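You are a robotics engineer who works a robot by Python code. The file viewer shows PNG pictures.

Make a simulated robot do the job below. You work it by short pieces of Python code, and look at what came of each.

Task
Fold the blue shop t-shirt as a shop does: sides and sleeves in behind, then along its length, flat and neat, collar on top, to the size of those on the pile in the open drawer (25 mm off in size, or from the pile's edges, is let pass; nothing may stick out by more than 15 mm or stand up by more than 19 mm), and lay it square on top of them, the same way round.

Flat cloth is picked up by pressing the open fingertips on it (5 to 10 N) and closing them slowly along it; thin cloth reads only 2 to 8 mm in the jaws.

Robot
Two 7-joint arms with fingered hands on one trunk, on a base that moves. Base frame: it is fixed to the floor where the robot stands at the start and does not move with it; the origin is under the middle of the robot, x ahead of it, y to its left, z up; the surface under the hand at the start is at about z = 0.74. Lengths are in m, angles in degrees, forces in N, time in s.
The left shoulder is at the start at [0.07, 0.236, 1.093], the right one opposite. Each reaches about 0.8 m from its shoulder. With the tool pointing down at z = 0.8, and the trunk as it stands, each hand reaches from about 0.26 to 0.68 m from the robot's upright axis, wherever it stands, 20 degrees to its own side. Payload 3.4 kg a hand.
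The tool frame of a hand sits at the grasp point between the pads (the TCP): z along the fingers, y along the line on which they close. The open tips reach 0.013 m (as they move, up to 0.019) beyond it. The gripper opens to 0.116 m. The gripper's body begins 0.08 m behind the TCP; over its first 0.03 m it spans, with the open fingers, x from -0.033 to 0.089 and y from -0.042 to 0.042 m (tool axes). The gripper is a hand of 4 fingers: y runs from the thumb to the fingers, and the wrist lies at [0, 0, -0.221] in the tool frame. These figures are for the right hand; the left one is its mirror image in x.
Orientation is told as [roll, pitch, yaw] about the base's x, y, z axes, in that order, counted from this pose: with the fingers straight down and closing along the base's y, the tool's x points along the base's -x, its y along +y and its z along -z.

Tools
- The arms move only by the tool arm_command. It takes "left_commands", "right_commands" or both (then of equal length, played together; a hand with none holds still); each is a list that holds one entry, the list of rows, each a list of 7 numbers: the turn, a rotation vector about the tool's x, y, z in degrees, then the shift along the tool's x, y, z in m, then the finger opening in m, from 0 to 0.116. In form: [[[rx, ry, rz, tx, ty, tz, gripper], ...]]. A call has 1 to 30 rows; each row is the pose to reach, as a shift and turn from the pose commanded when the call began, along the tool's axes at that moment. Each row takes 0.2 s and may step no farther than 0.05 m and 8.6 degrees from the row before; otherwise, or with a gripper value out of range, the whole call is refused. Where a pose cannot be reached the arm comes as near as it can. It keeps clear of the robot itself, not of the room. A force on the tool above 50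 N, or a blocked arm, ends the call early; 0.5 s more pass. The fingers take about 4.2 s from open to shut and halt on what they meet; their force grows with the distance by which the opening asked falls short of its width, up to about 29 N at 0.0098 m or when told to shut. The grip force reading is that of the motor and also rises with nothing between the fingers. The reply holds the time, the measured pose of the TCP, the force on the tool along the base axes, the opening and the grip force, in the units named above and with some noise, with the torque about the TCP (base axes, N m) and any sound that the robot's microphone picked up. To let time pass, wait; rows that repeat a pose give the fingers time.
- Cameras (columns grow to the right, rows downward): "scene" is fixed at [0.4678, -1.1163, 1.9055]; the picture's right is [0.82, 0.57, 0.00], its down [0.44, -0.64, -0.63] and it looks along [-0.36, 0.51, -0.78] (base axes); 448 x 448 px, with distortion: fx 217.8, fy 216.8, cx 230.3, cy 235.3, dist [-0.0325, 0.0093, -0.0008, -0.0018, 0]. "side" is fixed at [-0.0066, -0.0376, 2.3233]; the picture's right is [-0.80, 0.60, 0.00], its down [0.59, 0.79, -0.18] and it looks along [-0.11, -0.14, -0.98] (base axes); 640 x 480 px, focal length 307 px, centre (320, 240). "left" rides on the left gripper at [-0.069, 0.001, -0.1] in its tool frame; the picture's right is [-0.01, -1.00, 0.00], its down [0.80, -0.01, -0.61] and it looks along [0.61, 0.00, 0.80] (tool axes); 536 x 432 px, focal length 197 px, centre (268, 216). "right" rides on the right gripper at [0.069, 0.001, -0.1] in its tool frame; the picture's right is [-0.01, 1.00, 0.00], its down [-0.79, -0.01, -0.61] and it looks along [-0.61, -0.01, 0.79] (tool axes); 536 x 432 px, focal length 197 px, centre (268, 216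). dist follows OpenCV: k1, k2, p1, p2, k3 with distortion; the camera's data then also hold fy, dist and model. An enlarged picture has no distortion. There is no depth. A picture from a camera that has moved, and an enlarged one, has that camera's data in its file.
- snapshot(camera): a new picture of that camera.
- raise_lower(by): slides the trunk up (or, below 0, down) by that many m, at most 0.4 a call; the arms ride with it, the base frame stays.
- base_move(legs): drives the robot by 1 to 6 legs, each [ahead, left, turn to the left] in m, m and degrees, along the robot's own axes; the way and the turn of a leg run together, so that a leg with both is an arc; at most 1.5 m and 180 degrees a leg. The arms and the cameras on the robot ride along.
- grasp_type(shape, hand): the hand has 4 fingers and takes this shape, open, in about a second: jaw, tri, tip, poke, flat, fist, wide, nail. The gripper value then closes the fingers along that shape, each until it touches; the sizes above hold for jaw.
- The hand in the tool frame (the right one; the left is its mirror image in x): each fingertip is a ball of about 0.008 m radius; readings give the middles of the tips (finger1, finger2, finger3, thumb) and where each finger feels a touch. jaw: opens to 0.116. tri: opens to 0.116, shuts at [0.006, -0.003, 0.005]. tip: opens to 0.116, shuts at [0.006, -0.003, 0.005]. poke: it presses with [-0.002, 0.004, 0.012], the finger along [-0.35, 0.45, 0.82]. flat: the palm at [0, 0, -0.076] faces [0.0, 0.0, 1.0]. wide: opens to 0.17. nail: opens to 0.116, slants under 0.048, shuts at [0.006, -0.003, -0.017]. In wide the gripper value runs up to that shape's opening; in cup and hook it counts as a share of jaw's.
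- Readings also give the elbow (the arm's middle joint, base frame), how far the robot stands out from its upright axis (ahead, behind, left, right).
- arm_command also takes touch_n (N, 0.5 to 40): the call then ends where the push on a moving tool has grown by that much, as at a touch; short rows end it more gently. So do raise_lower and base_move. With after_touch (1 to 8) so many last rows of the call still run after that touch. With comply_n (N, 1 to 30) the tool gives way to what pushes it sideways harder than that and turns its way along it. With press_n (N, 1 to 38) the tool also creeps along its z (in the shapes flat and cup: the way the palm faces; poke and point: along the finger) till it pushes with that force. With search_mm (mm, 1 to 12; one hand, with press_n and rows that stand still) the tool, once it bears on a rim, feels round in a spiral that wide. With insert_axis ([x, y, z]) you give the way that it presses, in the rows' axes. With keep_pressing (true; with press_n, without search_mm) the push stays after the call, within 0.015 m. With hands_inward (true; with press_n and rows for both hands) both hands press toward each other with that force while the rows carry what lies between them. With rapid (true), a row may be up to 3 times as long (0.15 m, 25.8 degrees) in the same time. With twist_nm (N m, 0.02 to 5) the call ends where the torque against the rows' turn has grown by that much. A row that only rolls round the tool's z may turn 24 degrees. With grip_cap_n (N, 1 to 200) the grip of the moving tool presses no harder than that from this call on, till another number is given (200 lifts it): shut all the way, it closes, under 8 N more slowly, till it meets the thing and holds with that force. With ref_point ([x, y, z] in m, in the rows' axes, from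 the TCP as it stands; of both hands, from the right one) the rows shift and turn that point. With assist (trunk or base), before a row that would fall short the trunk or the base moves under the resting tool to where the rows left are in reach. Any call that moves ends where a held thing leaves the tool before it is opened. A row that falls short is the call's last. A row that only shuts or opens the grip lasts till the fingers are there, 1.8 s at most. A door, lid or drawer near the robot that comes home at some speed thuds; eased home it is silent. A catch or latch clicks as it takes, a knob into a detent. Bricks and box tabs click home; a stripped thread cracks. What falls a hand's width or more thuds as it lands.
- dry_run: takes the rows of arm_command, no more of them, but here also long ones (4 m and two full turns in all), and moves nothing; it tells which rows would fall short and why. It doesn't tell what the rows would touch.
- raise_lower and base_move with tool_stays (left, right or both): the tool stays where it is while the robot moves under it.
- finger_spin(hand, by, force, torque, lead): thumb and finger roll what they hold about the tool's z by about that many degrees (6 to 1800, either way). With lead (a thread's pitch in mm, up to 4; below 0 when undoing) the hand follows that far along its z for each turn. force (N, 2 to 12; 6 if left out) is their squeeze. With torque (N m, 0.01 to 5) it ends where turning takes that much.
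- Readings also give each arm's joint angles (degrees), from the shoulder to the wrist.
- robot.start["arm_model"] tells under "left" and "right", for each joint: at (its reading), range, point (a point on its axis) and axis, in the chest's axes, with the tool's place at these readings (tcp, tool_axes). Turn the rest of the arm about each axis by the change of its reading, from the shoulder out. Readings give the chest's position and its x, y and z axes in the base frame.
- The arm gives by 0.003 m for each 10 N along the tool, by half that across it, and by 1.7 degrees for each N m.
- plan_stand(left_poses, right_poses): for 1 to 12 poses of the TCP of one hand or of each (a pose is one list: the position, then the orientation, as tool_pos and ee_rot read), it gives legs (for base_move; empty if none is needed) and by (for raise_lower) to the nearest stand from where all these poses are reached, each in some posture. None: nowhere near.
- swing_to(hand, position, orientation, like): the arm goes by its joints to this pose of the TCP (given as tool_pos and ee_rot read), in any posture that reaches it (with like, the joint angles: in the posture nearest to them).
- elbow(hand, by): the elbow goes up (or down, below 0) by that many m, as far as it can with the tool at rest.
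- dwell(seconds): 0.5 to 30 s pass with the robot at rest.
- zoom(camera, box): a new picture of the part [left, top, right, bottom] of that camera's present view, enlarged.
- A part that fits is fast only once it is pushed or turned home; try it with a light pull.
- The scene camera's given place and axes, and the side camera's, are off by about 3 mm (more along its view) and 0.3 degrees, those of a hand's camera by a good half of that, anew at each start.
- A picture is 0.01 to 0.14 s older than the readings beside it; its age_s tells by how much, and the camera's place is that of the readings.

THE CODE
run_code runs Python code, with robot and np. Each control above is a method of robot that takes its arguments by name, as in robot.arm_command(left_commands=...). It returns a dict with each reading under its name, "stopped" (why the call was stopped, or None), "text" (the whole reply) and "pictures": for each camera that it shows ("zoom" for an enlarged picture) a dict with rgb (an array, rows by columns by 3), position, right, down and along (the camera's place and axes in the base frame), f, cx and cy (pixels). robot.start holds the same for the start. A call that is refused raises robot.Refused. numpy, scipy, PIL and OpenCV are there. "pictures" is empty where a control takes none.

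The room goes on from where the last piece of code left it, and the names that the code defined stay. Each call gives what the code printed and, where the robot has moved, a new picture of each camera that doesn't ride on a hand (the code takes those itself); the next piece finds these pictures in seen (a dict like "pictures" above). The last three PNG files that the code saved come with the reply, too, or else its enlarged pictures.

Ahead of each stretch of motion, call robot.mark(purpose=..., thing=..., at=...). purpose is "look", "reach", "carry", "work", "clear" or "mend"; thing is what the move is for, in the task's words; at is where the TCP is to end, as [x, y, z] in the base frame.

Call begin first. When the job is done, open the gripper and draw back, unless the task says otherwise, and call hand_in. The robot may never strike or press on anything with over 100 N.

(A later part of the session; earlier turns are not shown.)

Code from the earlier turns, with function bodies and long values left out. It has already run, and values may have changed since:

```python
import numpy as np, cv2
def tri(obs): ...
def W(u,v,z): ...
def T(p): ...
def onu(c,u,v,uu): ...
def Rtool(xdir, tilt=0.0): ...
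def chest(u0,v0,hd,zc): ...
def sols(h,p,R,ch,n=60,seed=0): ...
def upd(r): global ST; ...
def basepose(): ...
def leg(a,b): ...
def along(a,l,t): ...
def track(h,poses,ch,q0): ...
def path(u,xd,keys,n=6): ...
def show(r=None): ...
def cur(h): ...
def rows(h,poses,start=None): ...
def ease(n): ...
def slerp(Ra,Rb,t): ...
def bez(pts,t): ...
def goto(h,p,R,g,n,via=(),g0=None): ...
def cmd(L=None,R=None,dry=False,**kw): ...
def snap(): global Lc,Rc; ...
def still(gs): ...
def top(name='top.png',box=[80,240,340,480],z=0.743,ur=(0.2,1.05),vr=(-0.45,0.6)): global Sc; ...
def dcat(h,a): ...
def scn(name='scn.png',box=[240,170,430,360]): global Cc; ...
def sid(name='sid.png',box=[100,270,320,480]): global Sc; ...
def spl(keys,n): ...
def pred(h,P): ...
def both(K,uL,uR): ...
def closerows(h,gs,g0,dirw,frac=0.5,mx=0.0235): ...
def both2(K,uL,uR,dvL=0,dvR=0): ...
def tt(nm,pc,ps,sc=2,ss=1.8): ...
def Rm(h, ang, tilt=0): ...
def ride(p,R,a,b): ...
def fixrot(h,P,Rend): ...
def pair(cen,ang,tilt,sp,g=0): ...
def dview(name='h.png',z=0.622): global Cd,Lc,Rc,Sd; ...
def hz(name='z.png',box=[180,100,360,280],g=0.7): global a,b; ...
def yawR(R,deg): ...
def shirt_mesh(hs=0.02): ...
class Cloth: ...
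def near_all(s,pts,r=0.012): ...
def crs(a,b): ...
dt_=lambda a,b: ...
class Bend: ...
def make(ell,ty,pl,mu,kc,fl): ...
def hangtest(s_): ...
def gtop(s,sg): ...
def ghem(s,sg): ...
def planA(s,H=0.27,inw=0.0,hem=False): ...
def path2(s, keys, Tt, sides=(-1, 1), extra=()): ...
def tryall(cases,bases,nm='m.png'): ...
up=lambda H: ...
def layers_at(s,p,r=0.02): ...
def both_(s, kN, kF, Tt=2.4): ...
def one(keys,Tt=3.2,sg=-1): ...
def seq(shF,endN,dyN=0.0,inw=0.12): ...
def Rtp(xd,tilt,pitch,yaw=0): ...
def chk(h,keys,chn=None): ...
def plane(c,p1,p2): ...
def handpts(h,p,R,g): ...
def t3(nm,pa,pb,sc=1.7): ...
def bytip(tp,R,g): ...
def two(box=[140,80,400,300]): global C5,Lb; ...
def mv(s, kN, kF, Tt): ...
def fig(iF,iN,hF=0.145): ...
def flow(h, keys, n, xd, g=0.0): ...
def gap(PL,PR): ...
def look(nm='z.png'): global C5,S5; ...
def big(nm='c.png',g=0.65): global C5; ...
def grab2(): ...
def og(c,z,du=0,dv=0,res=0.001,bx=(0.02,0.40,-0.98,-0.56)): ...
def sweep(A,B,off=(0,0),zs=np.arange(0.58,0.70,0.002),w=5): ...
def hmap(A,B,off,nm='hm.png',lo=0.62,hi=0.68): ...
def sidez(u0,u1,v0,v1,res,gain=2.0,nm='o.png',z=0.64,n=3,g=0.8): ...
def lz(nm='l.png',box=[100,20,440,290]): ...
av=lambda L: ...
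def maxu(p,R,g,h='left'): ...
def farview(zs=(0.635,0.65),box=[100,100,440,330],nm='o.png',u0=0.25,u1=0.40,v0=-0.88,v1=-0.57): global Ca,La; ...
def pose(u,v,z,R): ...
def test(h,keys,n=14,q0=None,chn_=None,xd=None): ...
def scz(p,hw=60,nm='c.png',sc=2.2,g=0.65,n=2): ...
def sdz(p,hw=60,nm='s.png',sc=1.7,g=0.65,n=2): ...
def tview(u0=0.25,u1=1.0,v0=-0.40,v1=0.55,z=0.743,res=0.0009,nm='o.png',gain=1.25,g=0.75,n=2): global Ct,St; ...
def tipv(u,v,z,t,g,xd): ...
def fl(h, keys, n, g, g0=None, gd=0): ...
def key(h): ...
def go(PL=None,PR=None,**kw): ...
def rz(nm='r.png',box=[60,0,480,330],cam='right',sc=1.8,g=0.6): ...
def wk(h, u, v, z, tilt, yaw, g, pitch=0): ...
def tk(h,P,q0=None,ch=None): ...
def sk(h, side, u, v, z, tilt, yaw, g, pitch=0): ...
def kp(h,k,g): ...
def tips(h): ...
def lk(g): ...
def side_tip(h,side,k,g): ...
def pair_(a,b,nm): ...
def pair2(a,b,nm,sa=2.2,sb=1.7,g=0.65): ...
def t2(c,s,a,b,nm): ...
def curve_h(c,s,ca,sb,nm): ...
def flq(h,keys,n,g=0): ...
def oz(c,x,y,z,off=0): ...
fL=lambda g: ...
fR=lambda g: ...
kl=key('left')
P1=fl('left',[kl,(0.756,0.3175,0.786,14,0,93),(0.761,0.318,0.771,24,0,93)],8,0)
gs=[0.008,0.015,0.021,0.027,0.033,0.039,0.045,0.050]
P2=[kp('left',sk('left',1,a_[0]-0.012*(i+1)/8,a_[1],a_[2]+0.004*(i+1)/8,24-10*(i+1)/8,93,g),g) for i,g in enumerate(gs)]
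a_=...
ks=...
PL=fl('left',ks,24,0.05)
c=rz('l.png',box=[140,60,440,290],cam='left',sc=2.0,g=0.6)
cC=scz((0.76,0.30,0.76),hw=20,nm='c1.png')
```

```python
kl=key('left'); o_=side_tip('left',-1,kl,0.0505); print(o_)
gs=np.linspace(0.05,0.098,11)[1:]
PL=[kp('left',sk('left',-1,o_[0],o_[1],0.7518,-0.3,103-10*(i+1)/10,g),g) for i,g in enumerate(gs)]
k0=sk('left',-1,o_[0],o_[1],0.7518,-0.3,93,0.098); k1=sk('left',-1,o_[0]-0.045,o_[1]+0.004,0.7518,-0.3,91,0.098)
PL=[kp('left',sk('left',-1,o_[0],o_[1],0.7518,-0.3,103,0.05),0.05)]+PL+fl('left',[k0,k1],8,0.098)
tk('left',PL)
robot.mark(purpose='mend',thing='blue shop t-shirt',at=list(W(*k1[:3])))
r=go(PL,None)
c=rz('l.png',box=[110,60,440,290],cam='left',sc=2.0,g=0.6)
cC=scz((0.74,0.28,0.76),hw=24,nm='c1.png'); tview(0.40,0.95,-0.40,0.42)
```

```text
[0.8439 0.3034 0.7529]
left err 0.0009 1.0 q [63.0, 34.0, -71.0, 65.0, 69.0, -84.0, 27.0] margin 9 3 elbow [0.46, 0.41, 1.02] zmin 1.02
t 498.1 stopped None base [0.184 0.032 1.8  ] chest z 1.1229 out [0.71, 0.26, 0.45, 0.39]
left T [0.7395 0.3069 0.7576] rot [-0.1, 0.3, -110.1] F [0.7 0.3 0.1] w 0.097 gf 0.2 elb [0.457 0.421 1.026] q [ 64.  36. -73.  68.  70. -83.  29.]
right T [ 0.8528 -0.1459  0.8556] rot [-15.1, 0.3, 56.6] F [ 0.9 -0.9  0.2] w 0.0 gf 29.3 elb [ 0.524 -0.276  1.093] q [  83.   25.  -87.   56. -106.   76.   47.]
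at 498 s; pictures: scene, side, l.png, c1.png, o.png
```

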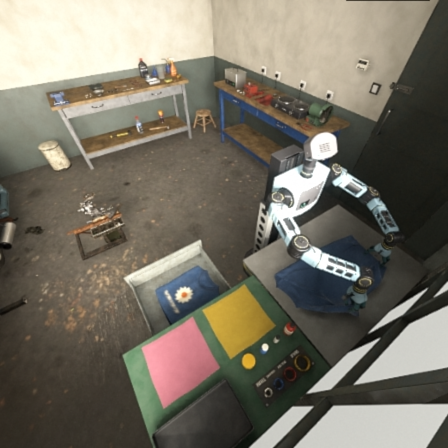

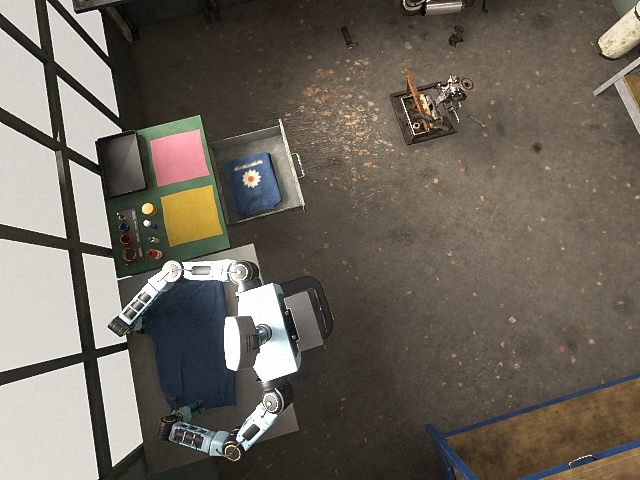

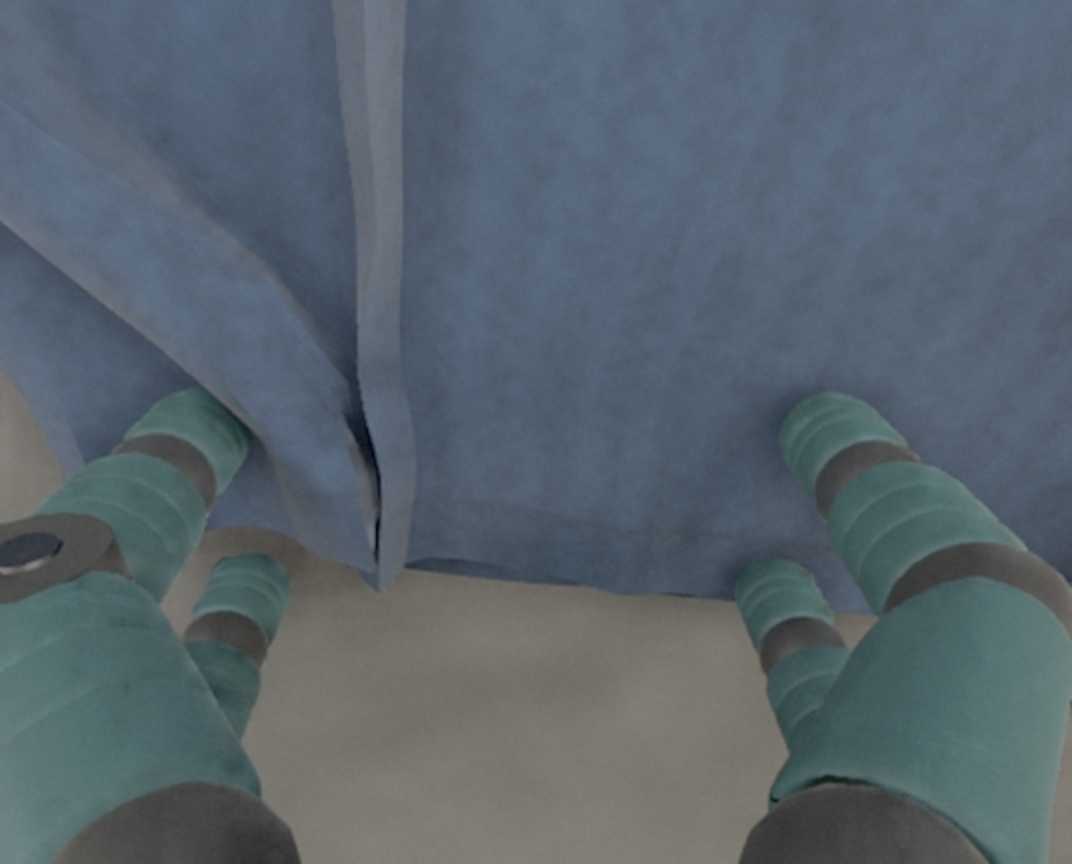

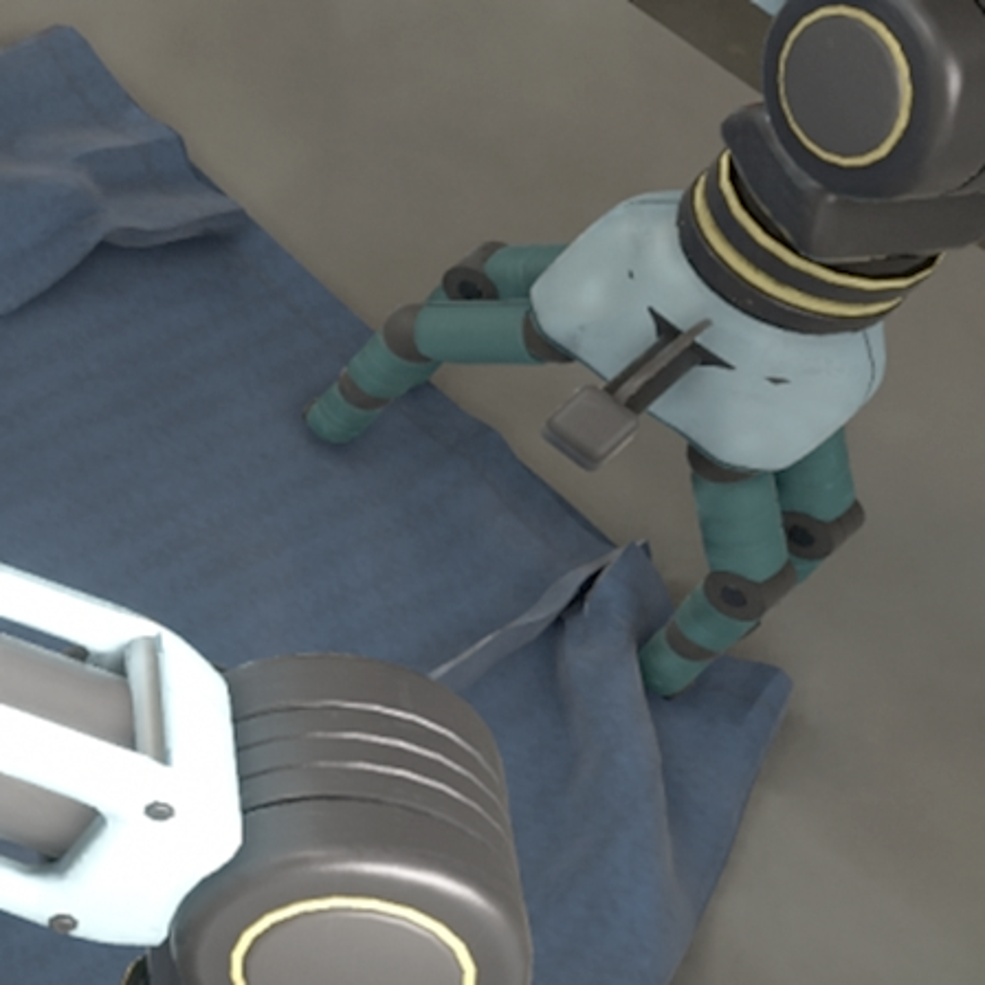

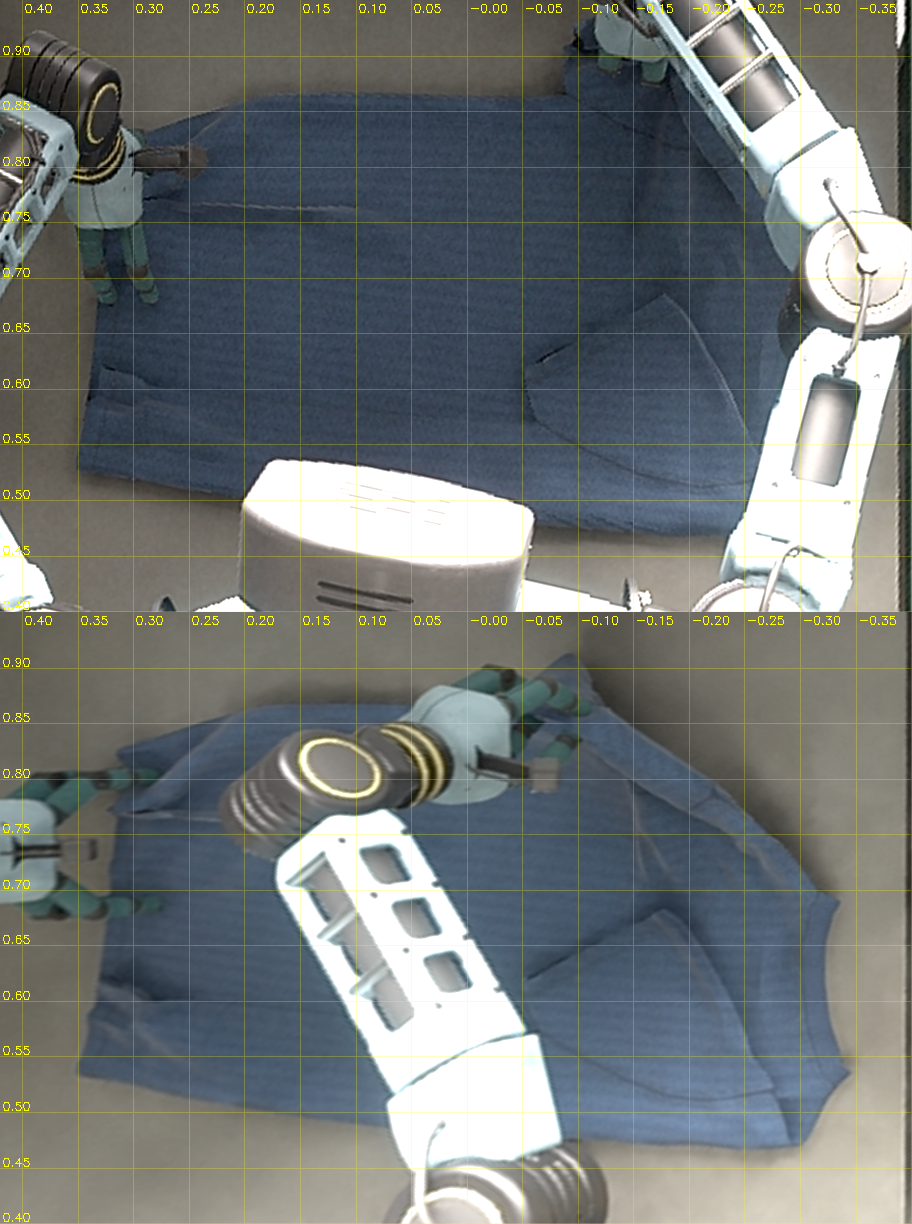

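```python
kl=key('left')
k1=(0.615,0.292,0.7605,-2,0,82)
PL=fl('left',[kl,(0.742,0.306,0.785,0,0,90),(0.68,0.298,0.795,-1,0,86),(0.622,0.292,0.785,-2,0,82),k1],14,0.098)
robot.mark(purpose='mend',thing='blue shop t-shirt',at=list(W(0.535,0.29,0.757)))
r=go(PL,None)
r=upd(robot.arm_command(left_commands=still([0.098]*4),press_n=5)); show(); print(r['text'][-700:])
```

```text
t 501.5 stopped None base [0.184 0.032 1.8  ] chest z 1.1245 out [0.71, 0.26, 0.52, 0.39]
left T [0.6143 0.2923 0.7604] rot [-1.9, -0.1, -119.3] F [-0.   0.3  0.1] w 0.097 gf 0.1 elb [0.391 0.489 1.032] q [ 56.  55. -74. 105.  70. -84.  38.]
right T [ 0.8527 -0.1458  0.8556] rot [-15.1, 0.3, 56.6] F [ 0.7 -0.9  0. ] w 0.0 gf 29.1 elb [ 0.524 -0.276  1.094] q [  83.   24.  -88.   56. -106.   76.   47.]
t 502.6 stopped None base [0.184 0.032 1.8  ] chest z 1.1246 out [0.71, 0.26, 0.52, 0.39]
left T [0.6142 0.2923 0.7567] rot [-1.7, -0.1, -119.2] F [0.6 0.8 4.5] w 0.097 gf 0.1 elb [0.391 0.489 1.031] q [ 56.  55. -74. 104.  69. -83.  38.]
right T [ 0.8524 -0.1459  0.8559] rot [-15.1, 0.2, 56.6] F [ 0.6 -0.8  0.1] w 0.0 gf 29.2 elb [ 0.525 -0.275  1.094] q [  83.   24.  -88.   56. -106.   76.   47.]
 -1.0, 0.1]
right_mean force: [0.29, -0.96, 0.07]
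right_moment: [0.16, 0.08, 0.02]
right_grip_width: 0.0
right_grasp_force: 29.2
right_shape: jaw
right_fingertips: [[0.0188, 0.0077, 0.0057], [-0.0195, 0.0061, 0.0057], [-0.0192, -0.0094, 0.006], [0.0186, -0.0084, 0.0065]]
right_joint angles: [83.0, 24.5, -87.5, 55.8, -106.3, 75.7, 47.2]
right_elbow: [0.389, -0.447, 1.094]
left joints allow a turn about the tool's z of: [210.0, -140.0]
trunk travel left (down, up): [-0.631, 0.309]
robot x, y, heading: [0.1831, -0.0373, -19.5]
stands out: [0.71, 0.26, 0.52, 0.39]
chest position: [0.1879, -0.0343, 1.1246]
chest axes: [[0.9438, -0.3306, -0.0028], [0.3306, 0.9438, -0.0002], [0.0027, -0.0007, 1.0]]
at 503 s; pictures: scene, side
```

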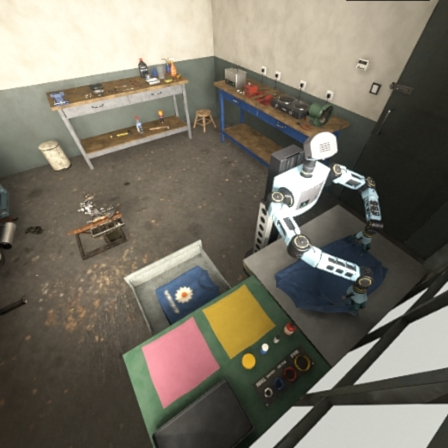

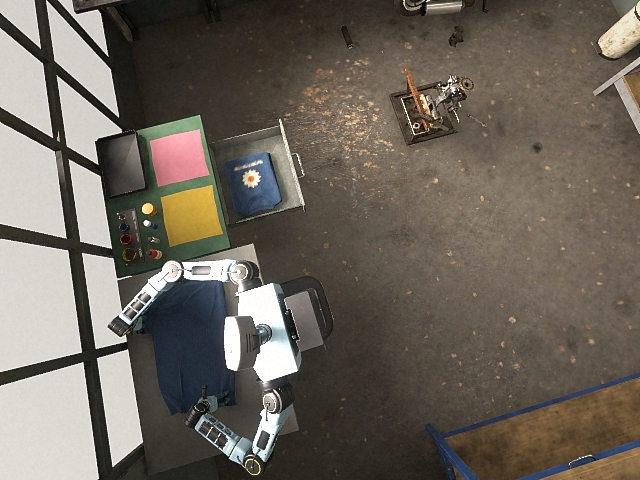

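```python
kl=key('left')
PL=fl('left',[kl,(0.536,0.290,kl[2],kl[3],0,91)],10,0.098); tk('left',PL)
r=go(PL,None,press_n=5)
c=rz('l.png',box=[20,60,440,290],cam='left',sc=2.0,g=0.6)
cC=scz((0.72,0.25,0.76),hw=30,nm='c1.png'); tview(0.40,0.95,-0.40,0.42)
```

```text
left err 0.0 0.0 q [51.0, 66.0, -75.0, 122.0, 66.0, -81.0, 55.0] margin 22 3 elbow [0.35, 0.52, 1.04] zmin 1.03
t 505.3 stopped None base [0.184 0.032 1.8  ] chest z 1.1245 out [0.71, 0.26, 0.54, 0.39]
left T [0.5366 0.29   0.7573] rot [-1.8, 0.0, -110.7] F [ 1.8 -0.4  5.5] w 0.0917 gf 1.1 elb [0.347 0.516 1.042] q [ 50.  66. -74. 122.  66. -81.  55.]
right T [ 0.8526 -0.146   0.8555] rot [-15.1, 0.2, 56.6] F [ 0.5 -0.2  0. ] w 0.0 gf 29.3 elb [ 0.525 -0.275  1.094] q [  83.   24.  -88.   56. -106.   76.   47.]
at 506 s; pictures: scene, side, l.png, c1.png, o.png
```

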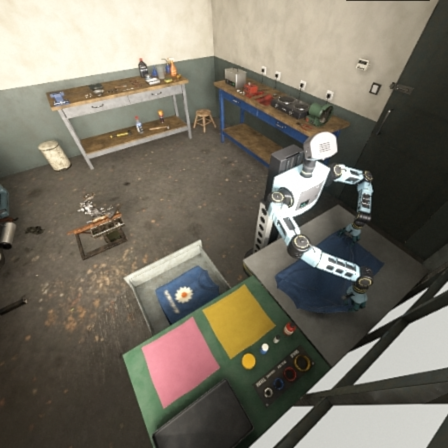

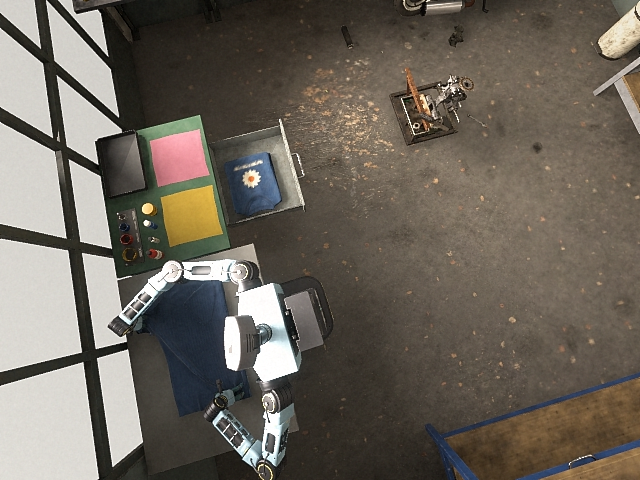

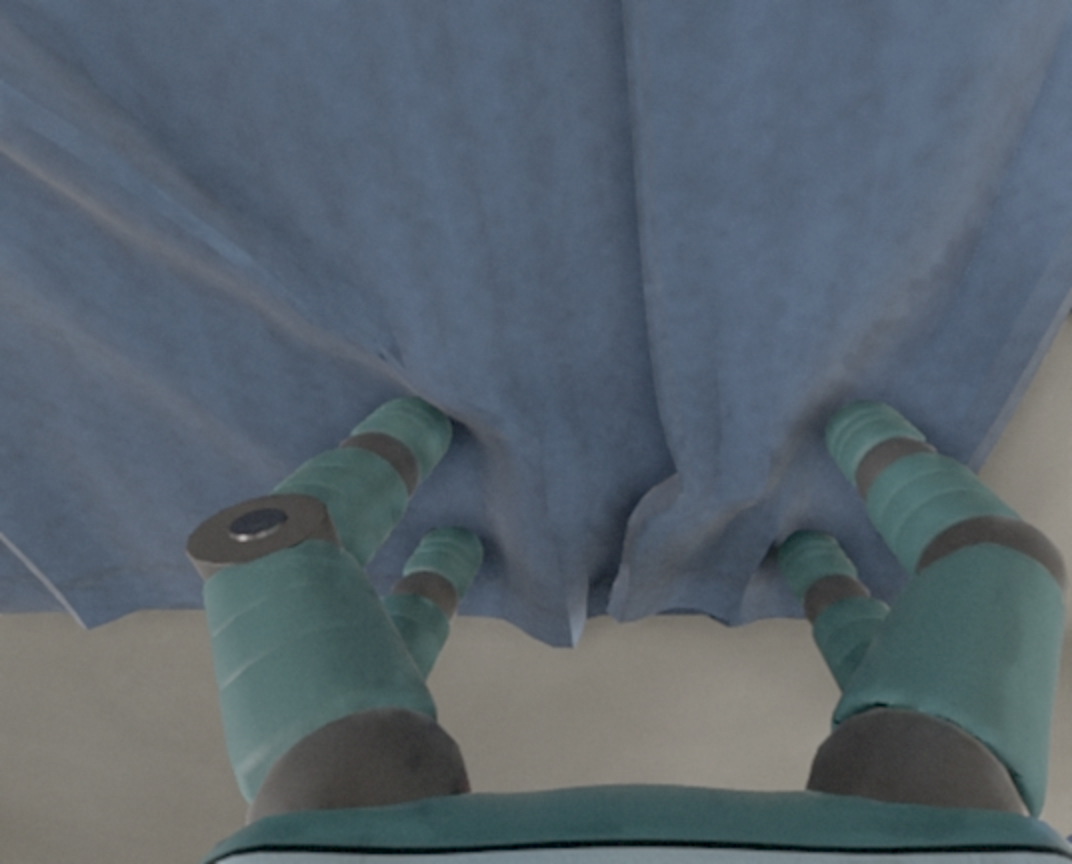

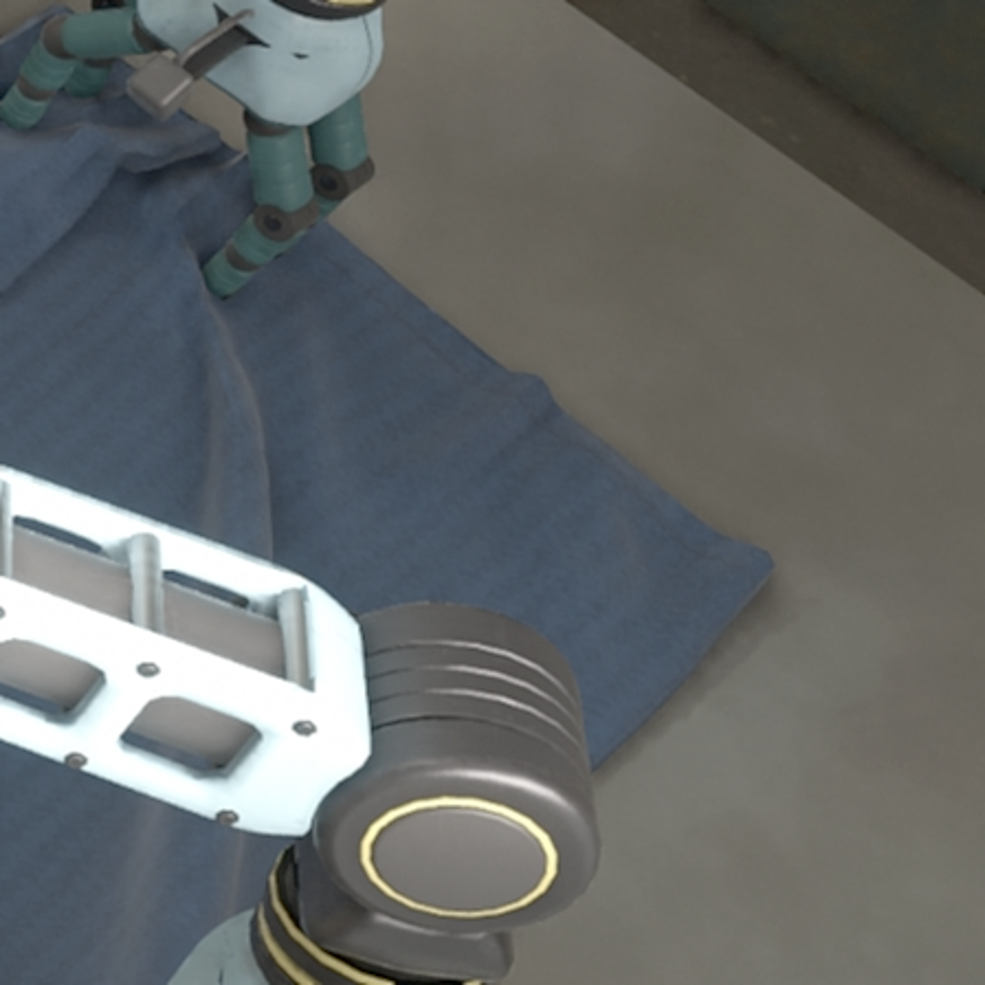

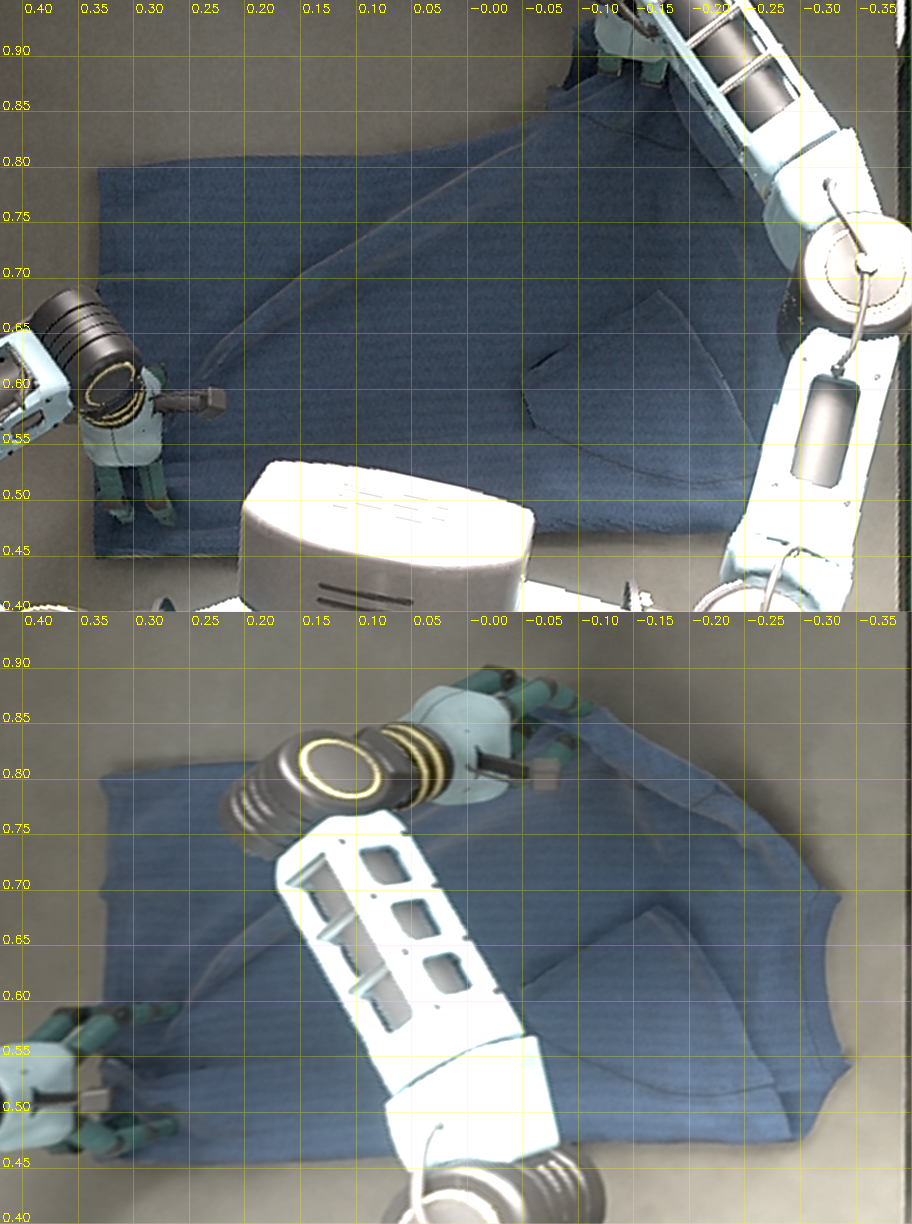

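```python
kl=key('left')
fL=lambda g:sk('left',1,0.757,0.294,0.7503,-2,93,g)
k1=fL(0.042)
P0=[kp('left',kl,0.100),kp('left',(kl[0],kl[1],kl[2]+0.001,*kl[3:]),0.104)]
PL=P0+fl('left',[(kl[0],kl[1],kl[2]+0.001,*kl[3:]),(0.545,0.291,0.782,-2,0,91),(0.66,0.293,0.80,0,0,92),(k1[0]-0.008,k1[1],0.782,-1,0,93),k1],20,0.042,g0=0.104,gd=4); tk('left',PL)
robot.mark(purpose='reach',thing='blue shop t-shirt',at=list(W(*k1[:3])))
r=go(PL,None)
c=rz('l.png',box=[140,60,440,290],cam='left',sc=2.0,g=0.6)
tview(0.40,0.95,-0.40,0.42)
```

```text
left err 0.0 0.0 q [69.0, 18.0, -72.0, 35.0, 70.0, -82.0, 17.0] margin 21 3 elbow [0.5, 0.34, 1.04] zmin 1.04
t 511.0 stopped None base [0.184 0.032 1.8  ] chest z 1.1256 out [0.7, 0.26, 0.36, 0.39]
left T [0.7868 0.2967 0.755 ] rot [-2.0, 0.1, -108.1] F [-1.3  1.2 10.4] w 0.0422 gf 0.1 elb [0.497 0.344 1.037] q [ 69.  18. -71.  36.  69. -83.  17.]
right T [ 0.852  -0.1463  0.8559] rot [-15.2, 0.2, 56.6] F [ 0.3 -0.4  0.2] w 0.0 gf 29.2 elb [ 0.525 -0.275  1.095] q [  83.   24.  -88.   56. -106.   76.   47.]
at 511 s; pictures: scene, side, l.png, o.png
```

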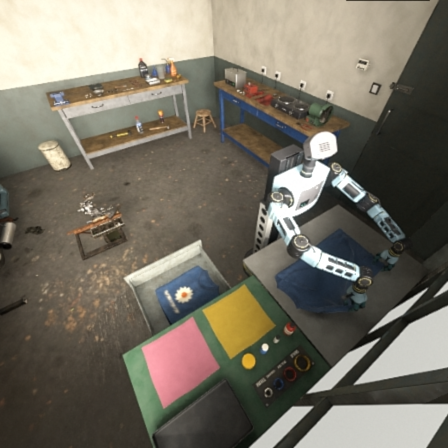

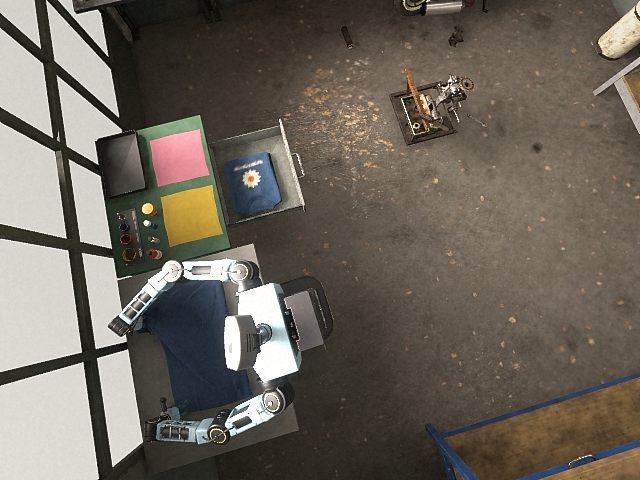

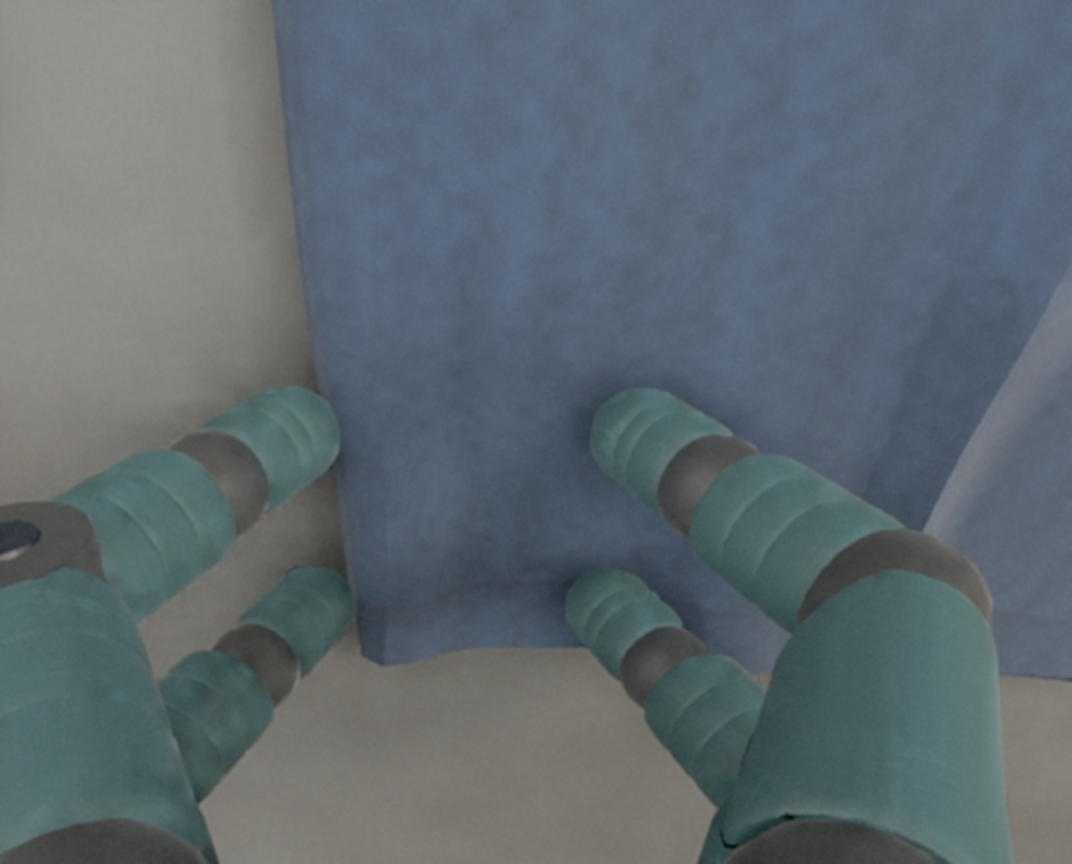

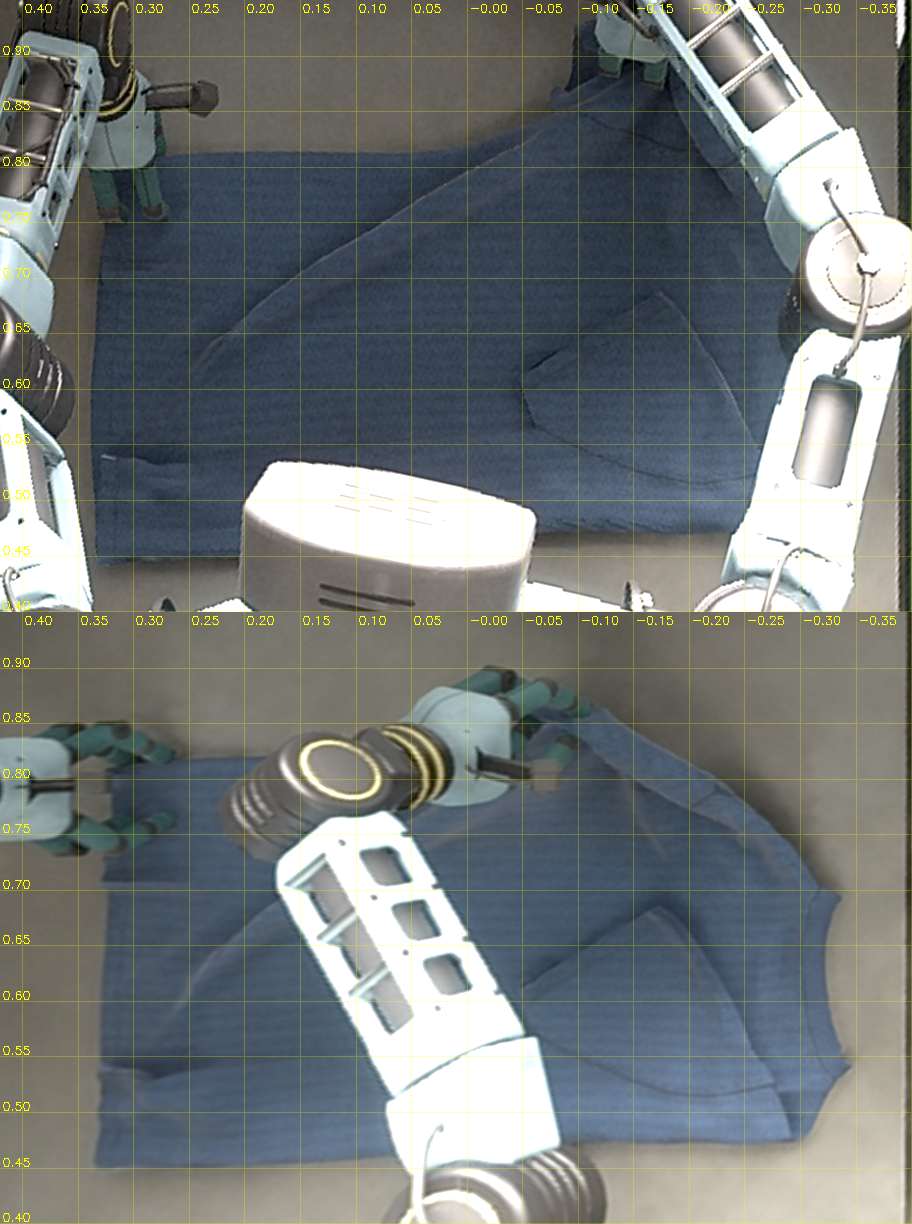

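```python
robot.mark(purpose='work',thing='blue shop t-shirt',at=list(W(0.768,0.295,0.756)))
kl=key('left'); a_=side_tip('left',1,kl,0.042)
gs=[0.038,0.034,0.030,0.026,0.022,0.018,0.012,0.0,0.0]; ge=[0.037,0.031,0.026,0.020,0.015,0.011,0.008,0.006,0.006]
PL=[kp('left',sk('left',1,a_[0],a_[1],a_[2]+0.0008,-2,93,e),g) for g,e in zip(gs,ge)]
r=go(PL,None,press_n=6)
c=rz('l.png',box=[180,90,360,250],cam='left',sc=2.0,g=0.6); cC=scz((0.76,0.29,0.76),hw=18,nm='c1.png')
```

```text
t 513.2 stopped None base [0.184 0.032 1.8  ] chest z 1.1254 out [0.71, 0.26, 0.4, 0.39]
left T [0.7686 0.2952 0.7532] rot [-2.0, 0.2, -108.1] F [1.4 0.  3.8] w 0.0142 gf 29.2 elb [0.483 0.374 1.028] q [ 66.  25. -70.  50.  68. -84.  23.]
right T [ 0.8525 -0.1462  0.8557] rot [-15.1, 0.2, 56.6] F [ 0.4  0.3 -0.4] w 0.0 gf 28.5 elb [ 0.524 -0.276  1.095] q [  83.   24.  -88.   56. -106.   76.   47.]
at 513 s; pictures: scene, side, l.png, c1.png
```

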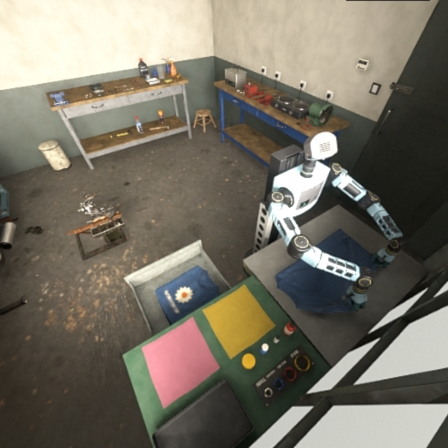

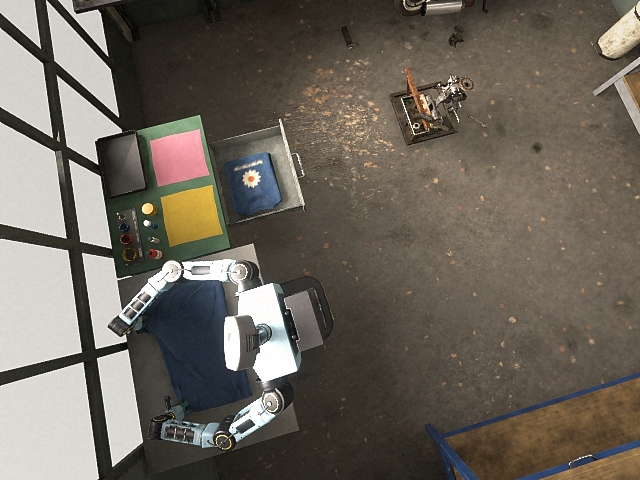

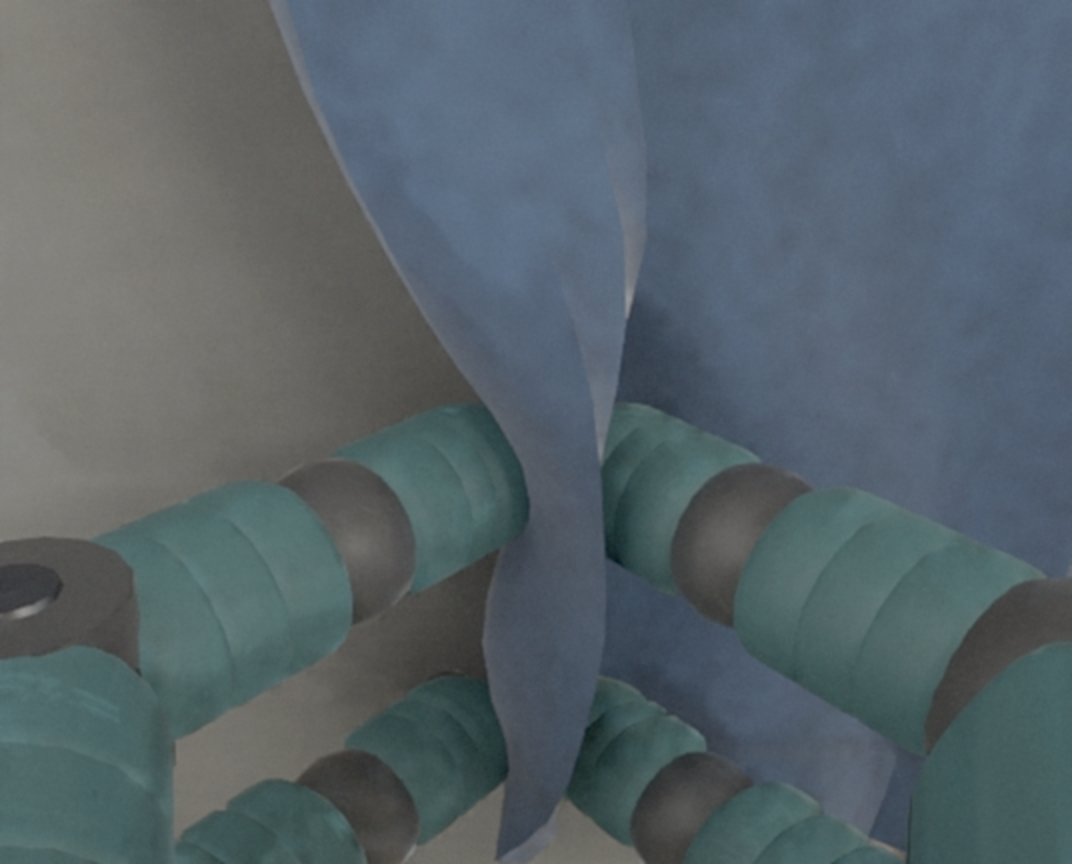

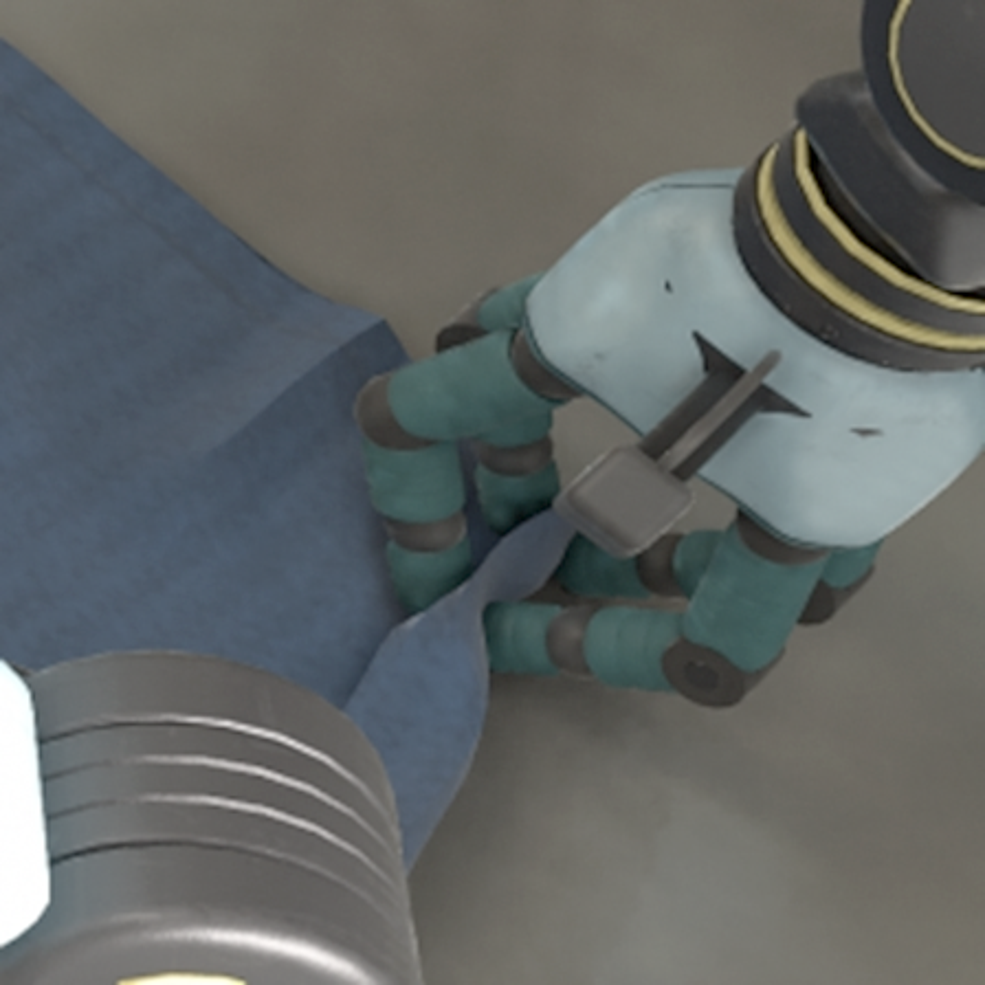

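```python
kl=key('left'); kr=key('right')
robot.mark(purpose='work',thing='blue shop t-shirt',at=list(W(0.605,-0.165,0.785)))
PL=fl('left',[kl,(0.775,0.296,0.768,-2,0,93),(0.758,0.298,0.789,0,0,93),(0.724,0.299,0.799,5,0,93),(0.708,0.299,0.796,9,0,93)],18,0)
PR=fl('right',[kr,(0.838,-0.153,0.862,12,0,80),(0.80,-0.161,0.881,7,0,87),(0.745,-0.165,0.894,0,0,100),(0.70,-0.166,0.875,-4,0,114)],18,0)
tk('left',PL); tk('right',PR)
r=go(PL,PR)
hz('z.png',box=[60,0,480,340]); scz((0.66,0.03,0.78),hw=62,nm='c1.png'); tview(0.40,0.95,-0.40,0.42)
```

```text
left err 0.0 0.0 q [59.0, 48.0, -69.0, 92.0, 64.0, -82.0, 42.0] margin 28 5 elbow [0.42, 0.47, 1.03] zmin 1.03
right err 0.0 0.0 q [83.0, 44.0, -86.0, 89.0, -93.0, 93.0, 22.0] margin 22 5 elbow [0.48, -0.36, 1.1] zmin 1.09
t 517.5 stopped None base [0.184 0.032 1.8  ] chest z 1.1254 out [0.58, 0.26, 0.5, 0.48]
left T [0.7072 0.3    0.7944] rot [8.4, 0.0, -108.5] F [ 0.1  0.3 -0.1] w 0.0142 gf 29.1 elb [0.418 0.467 1.029] q [ 58.  48. -67.  93.  64. -83.  42.]
right T [ 0.7001 -0.1662  0.8747] rot [4.0, -0.2, 92.7] F [ 0.5 -1.3  0.5] w 0.0 gf 28.7 elb [ 0.482 -0.362  1.102] q [ 83.  45. -86.  89. -93.  93.  23.]
at 518 s; pictures: scene, side, z.png, c1.png, o.png
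```

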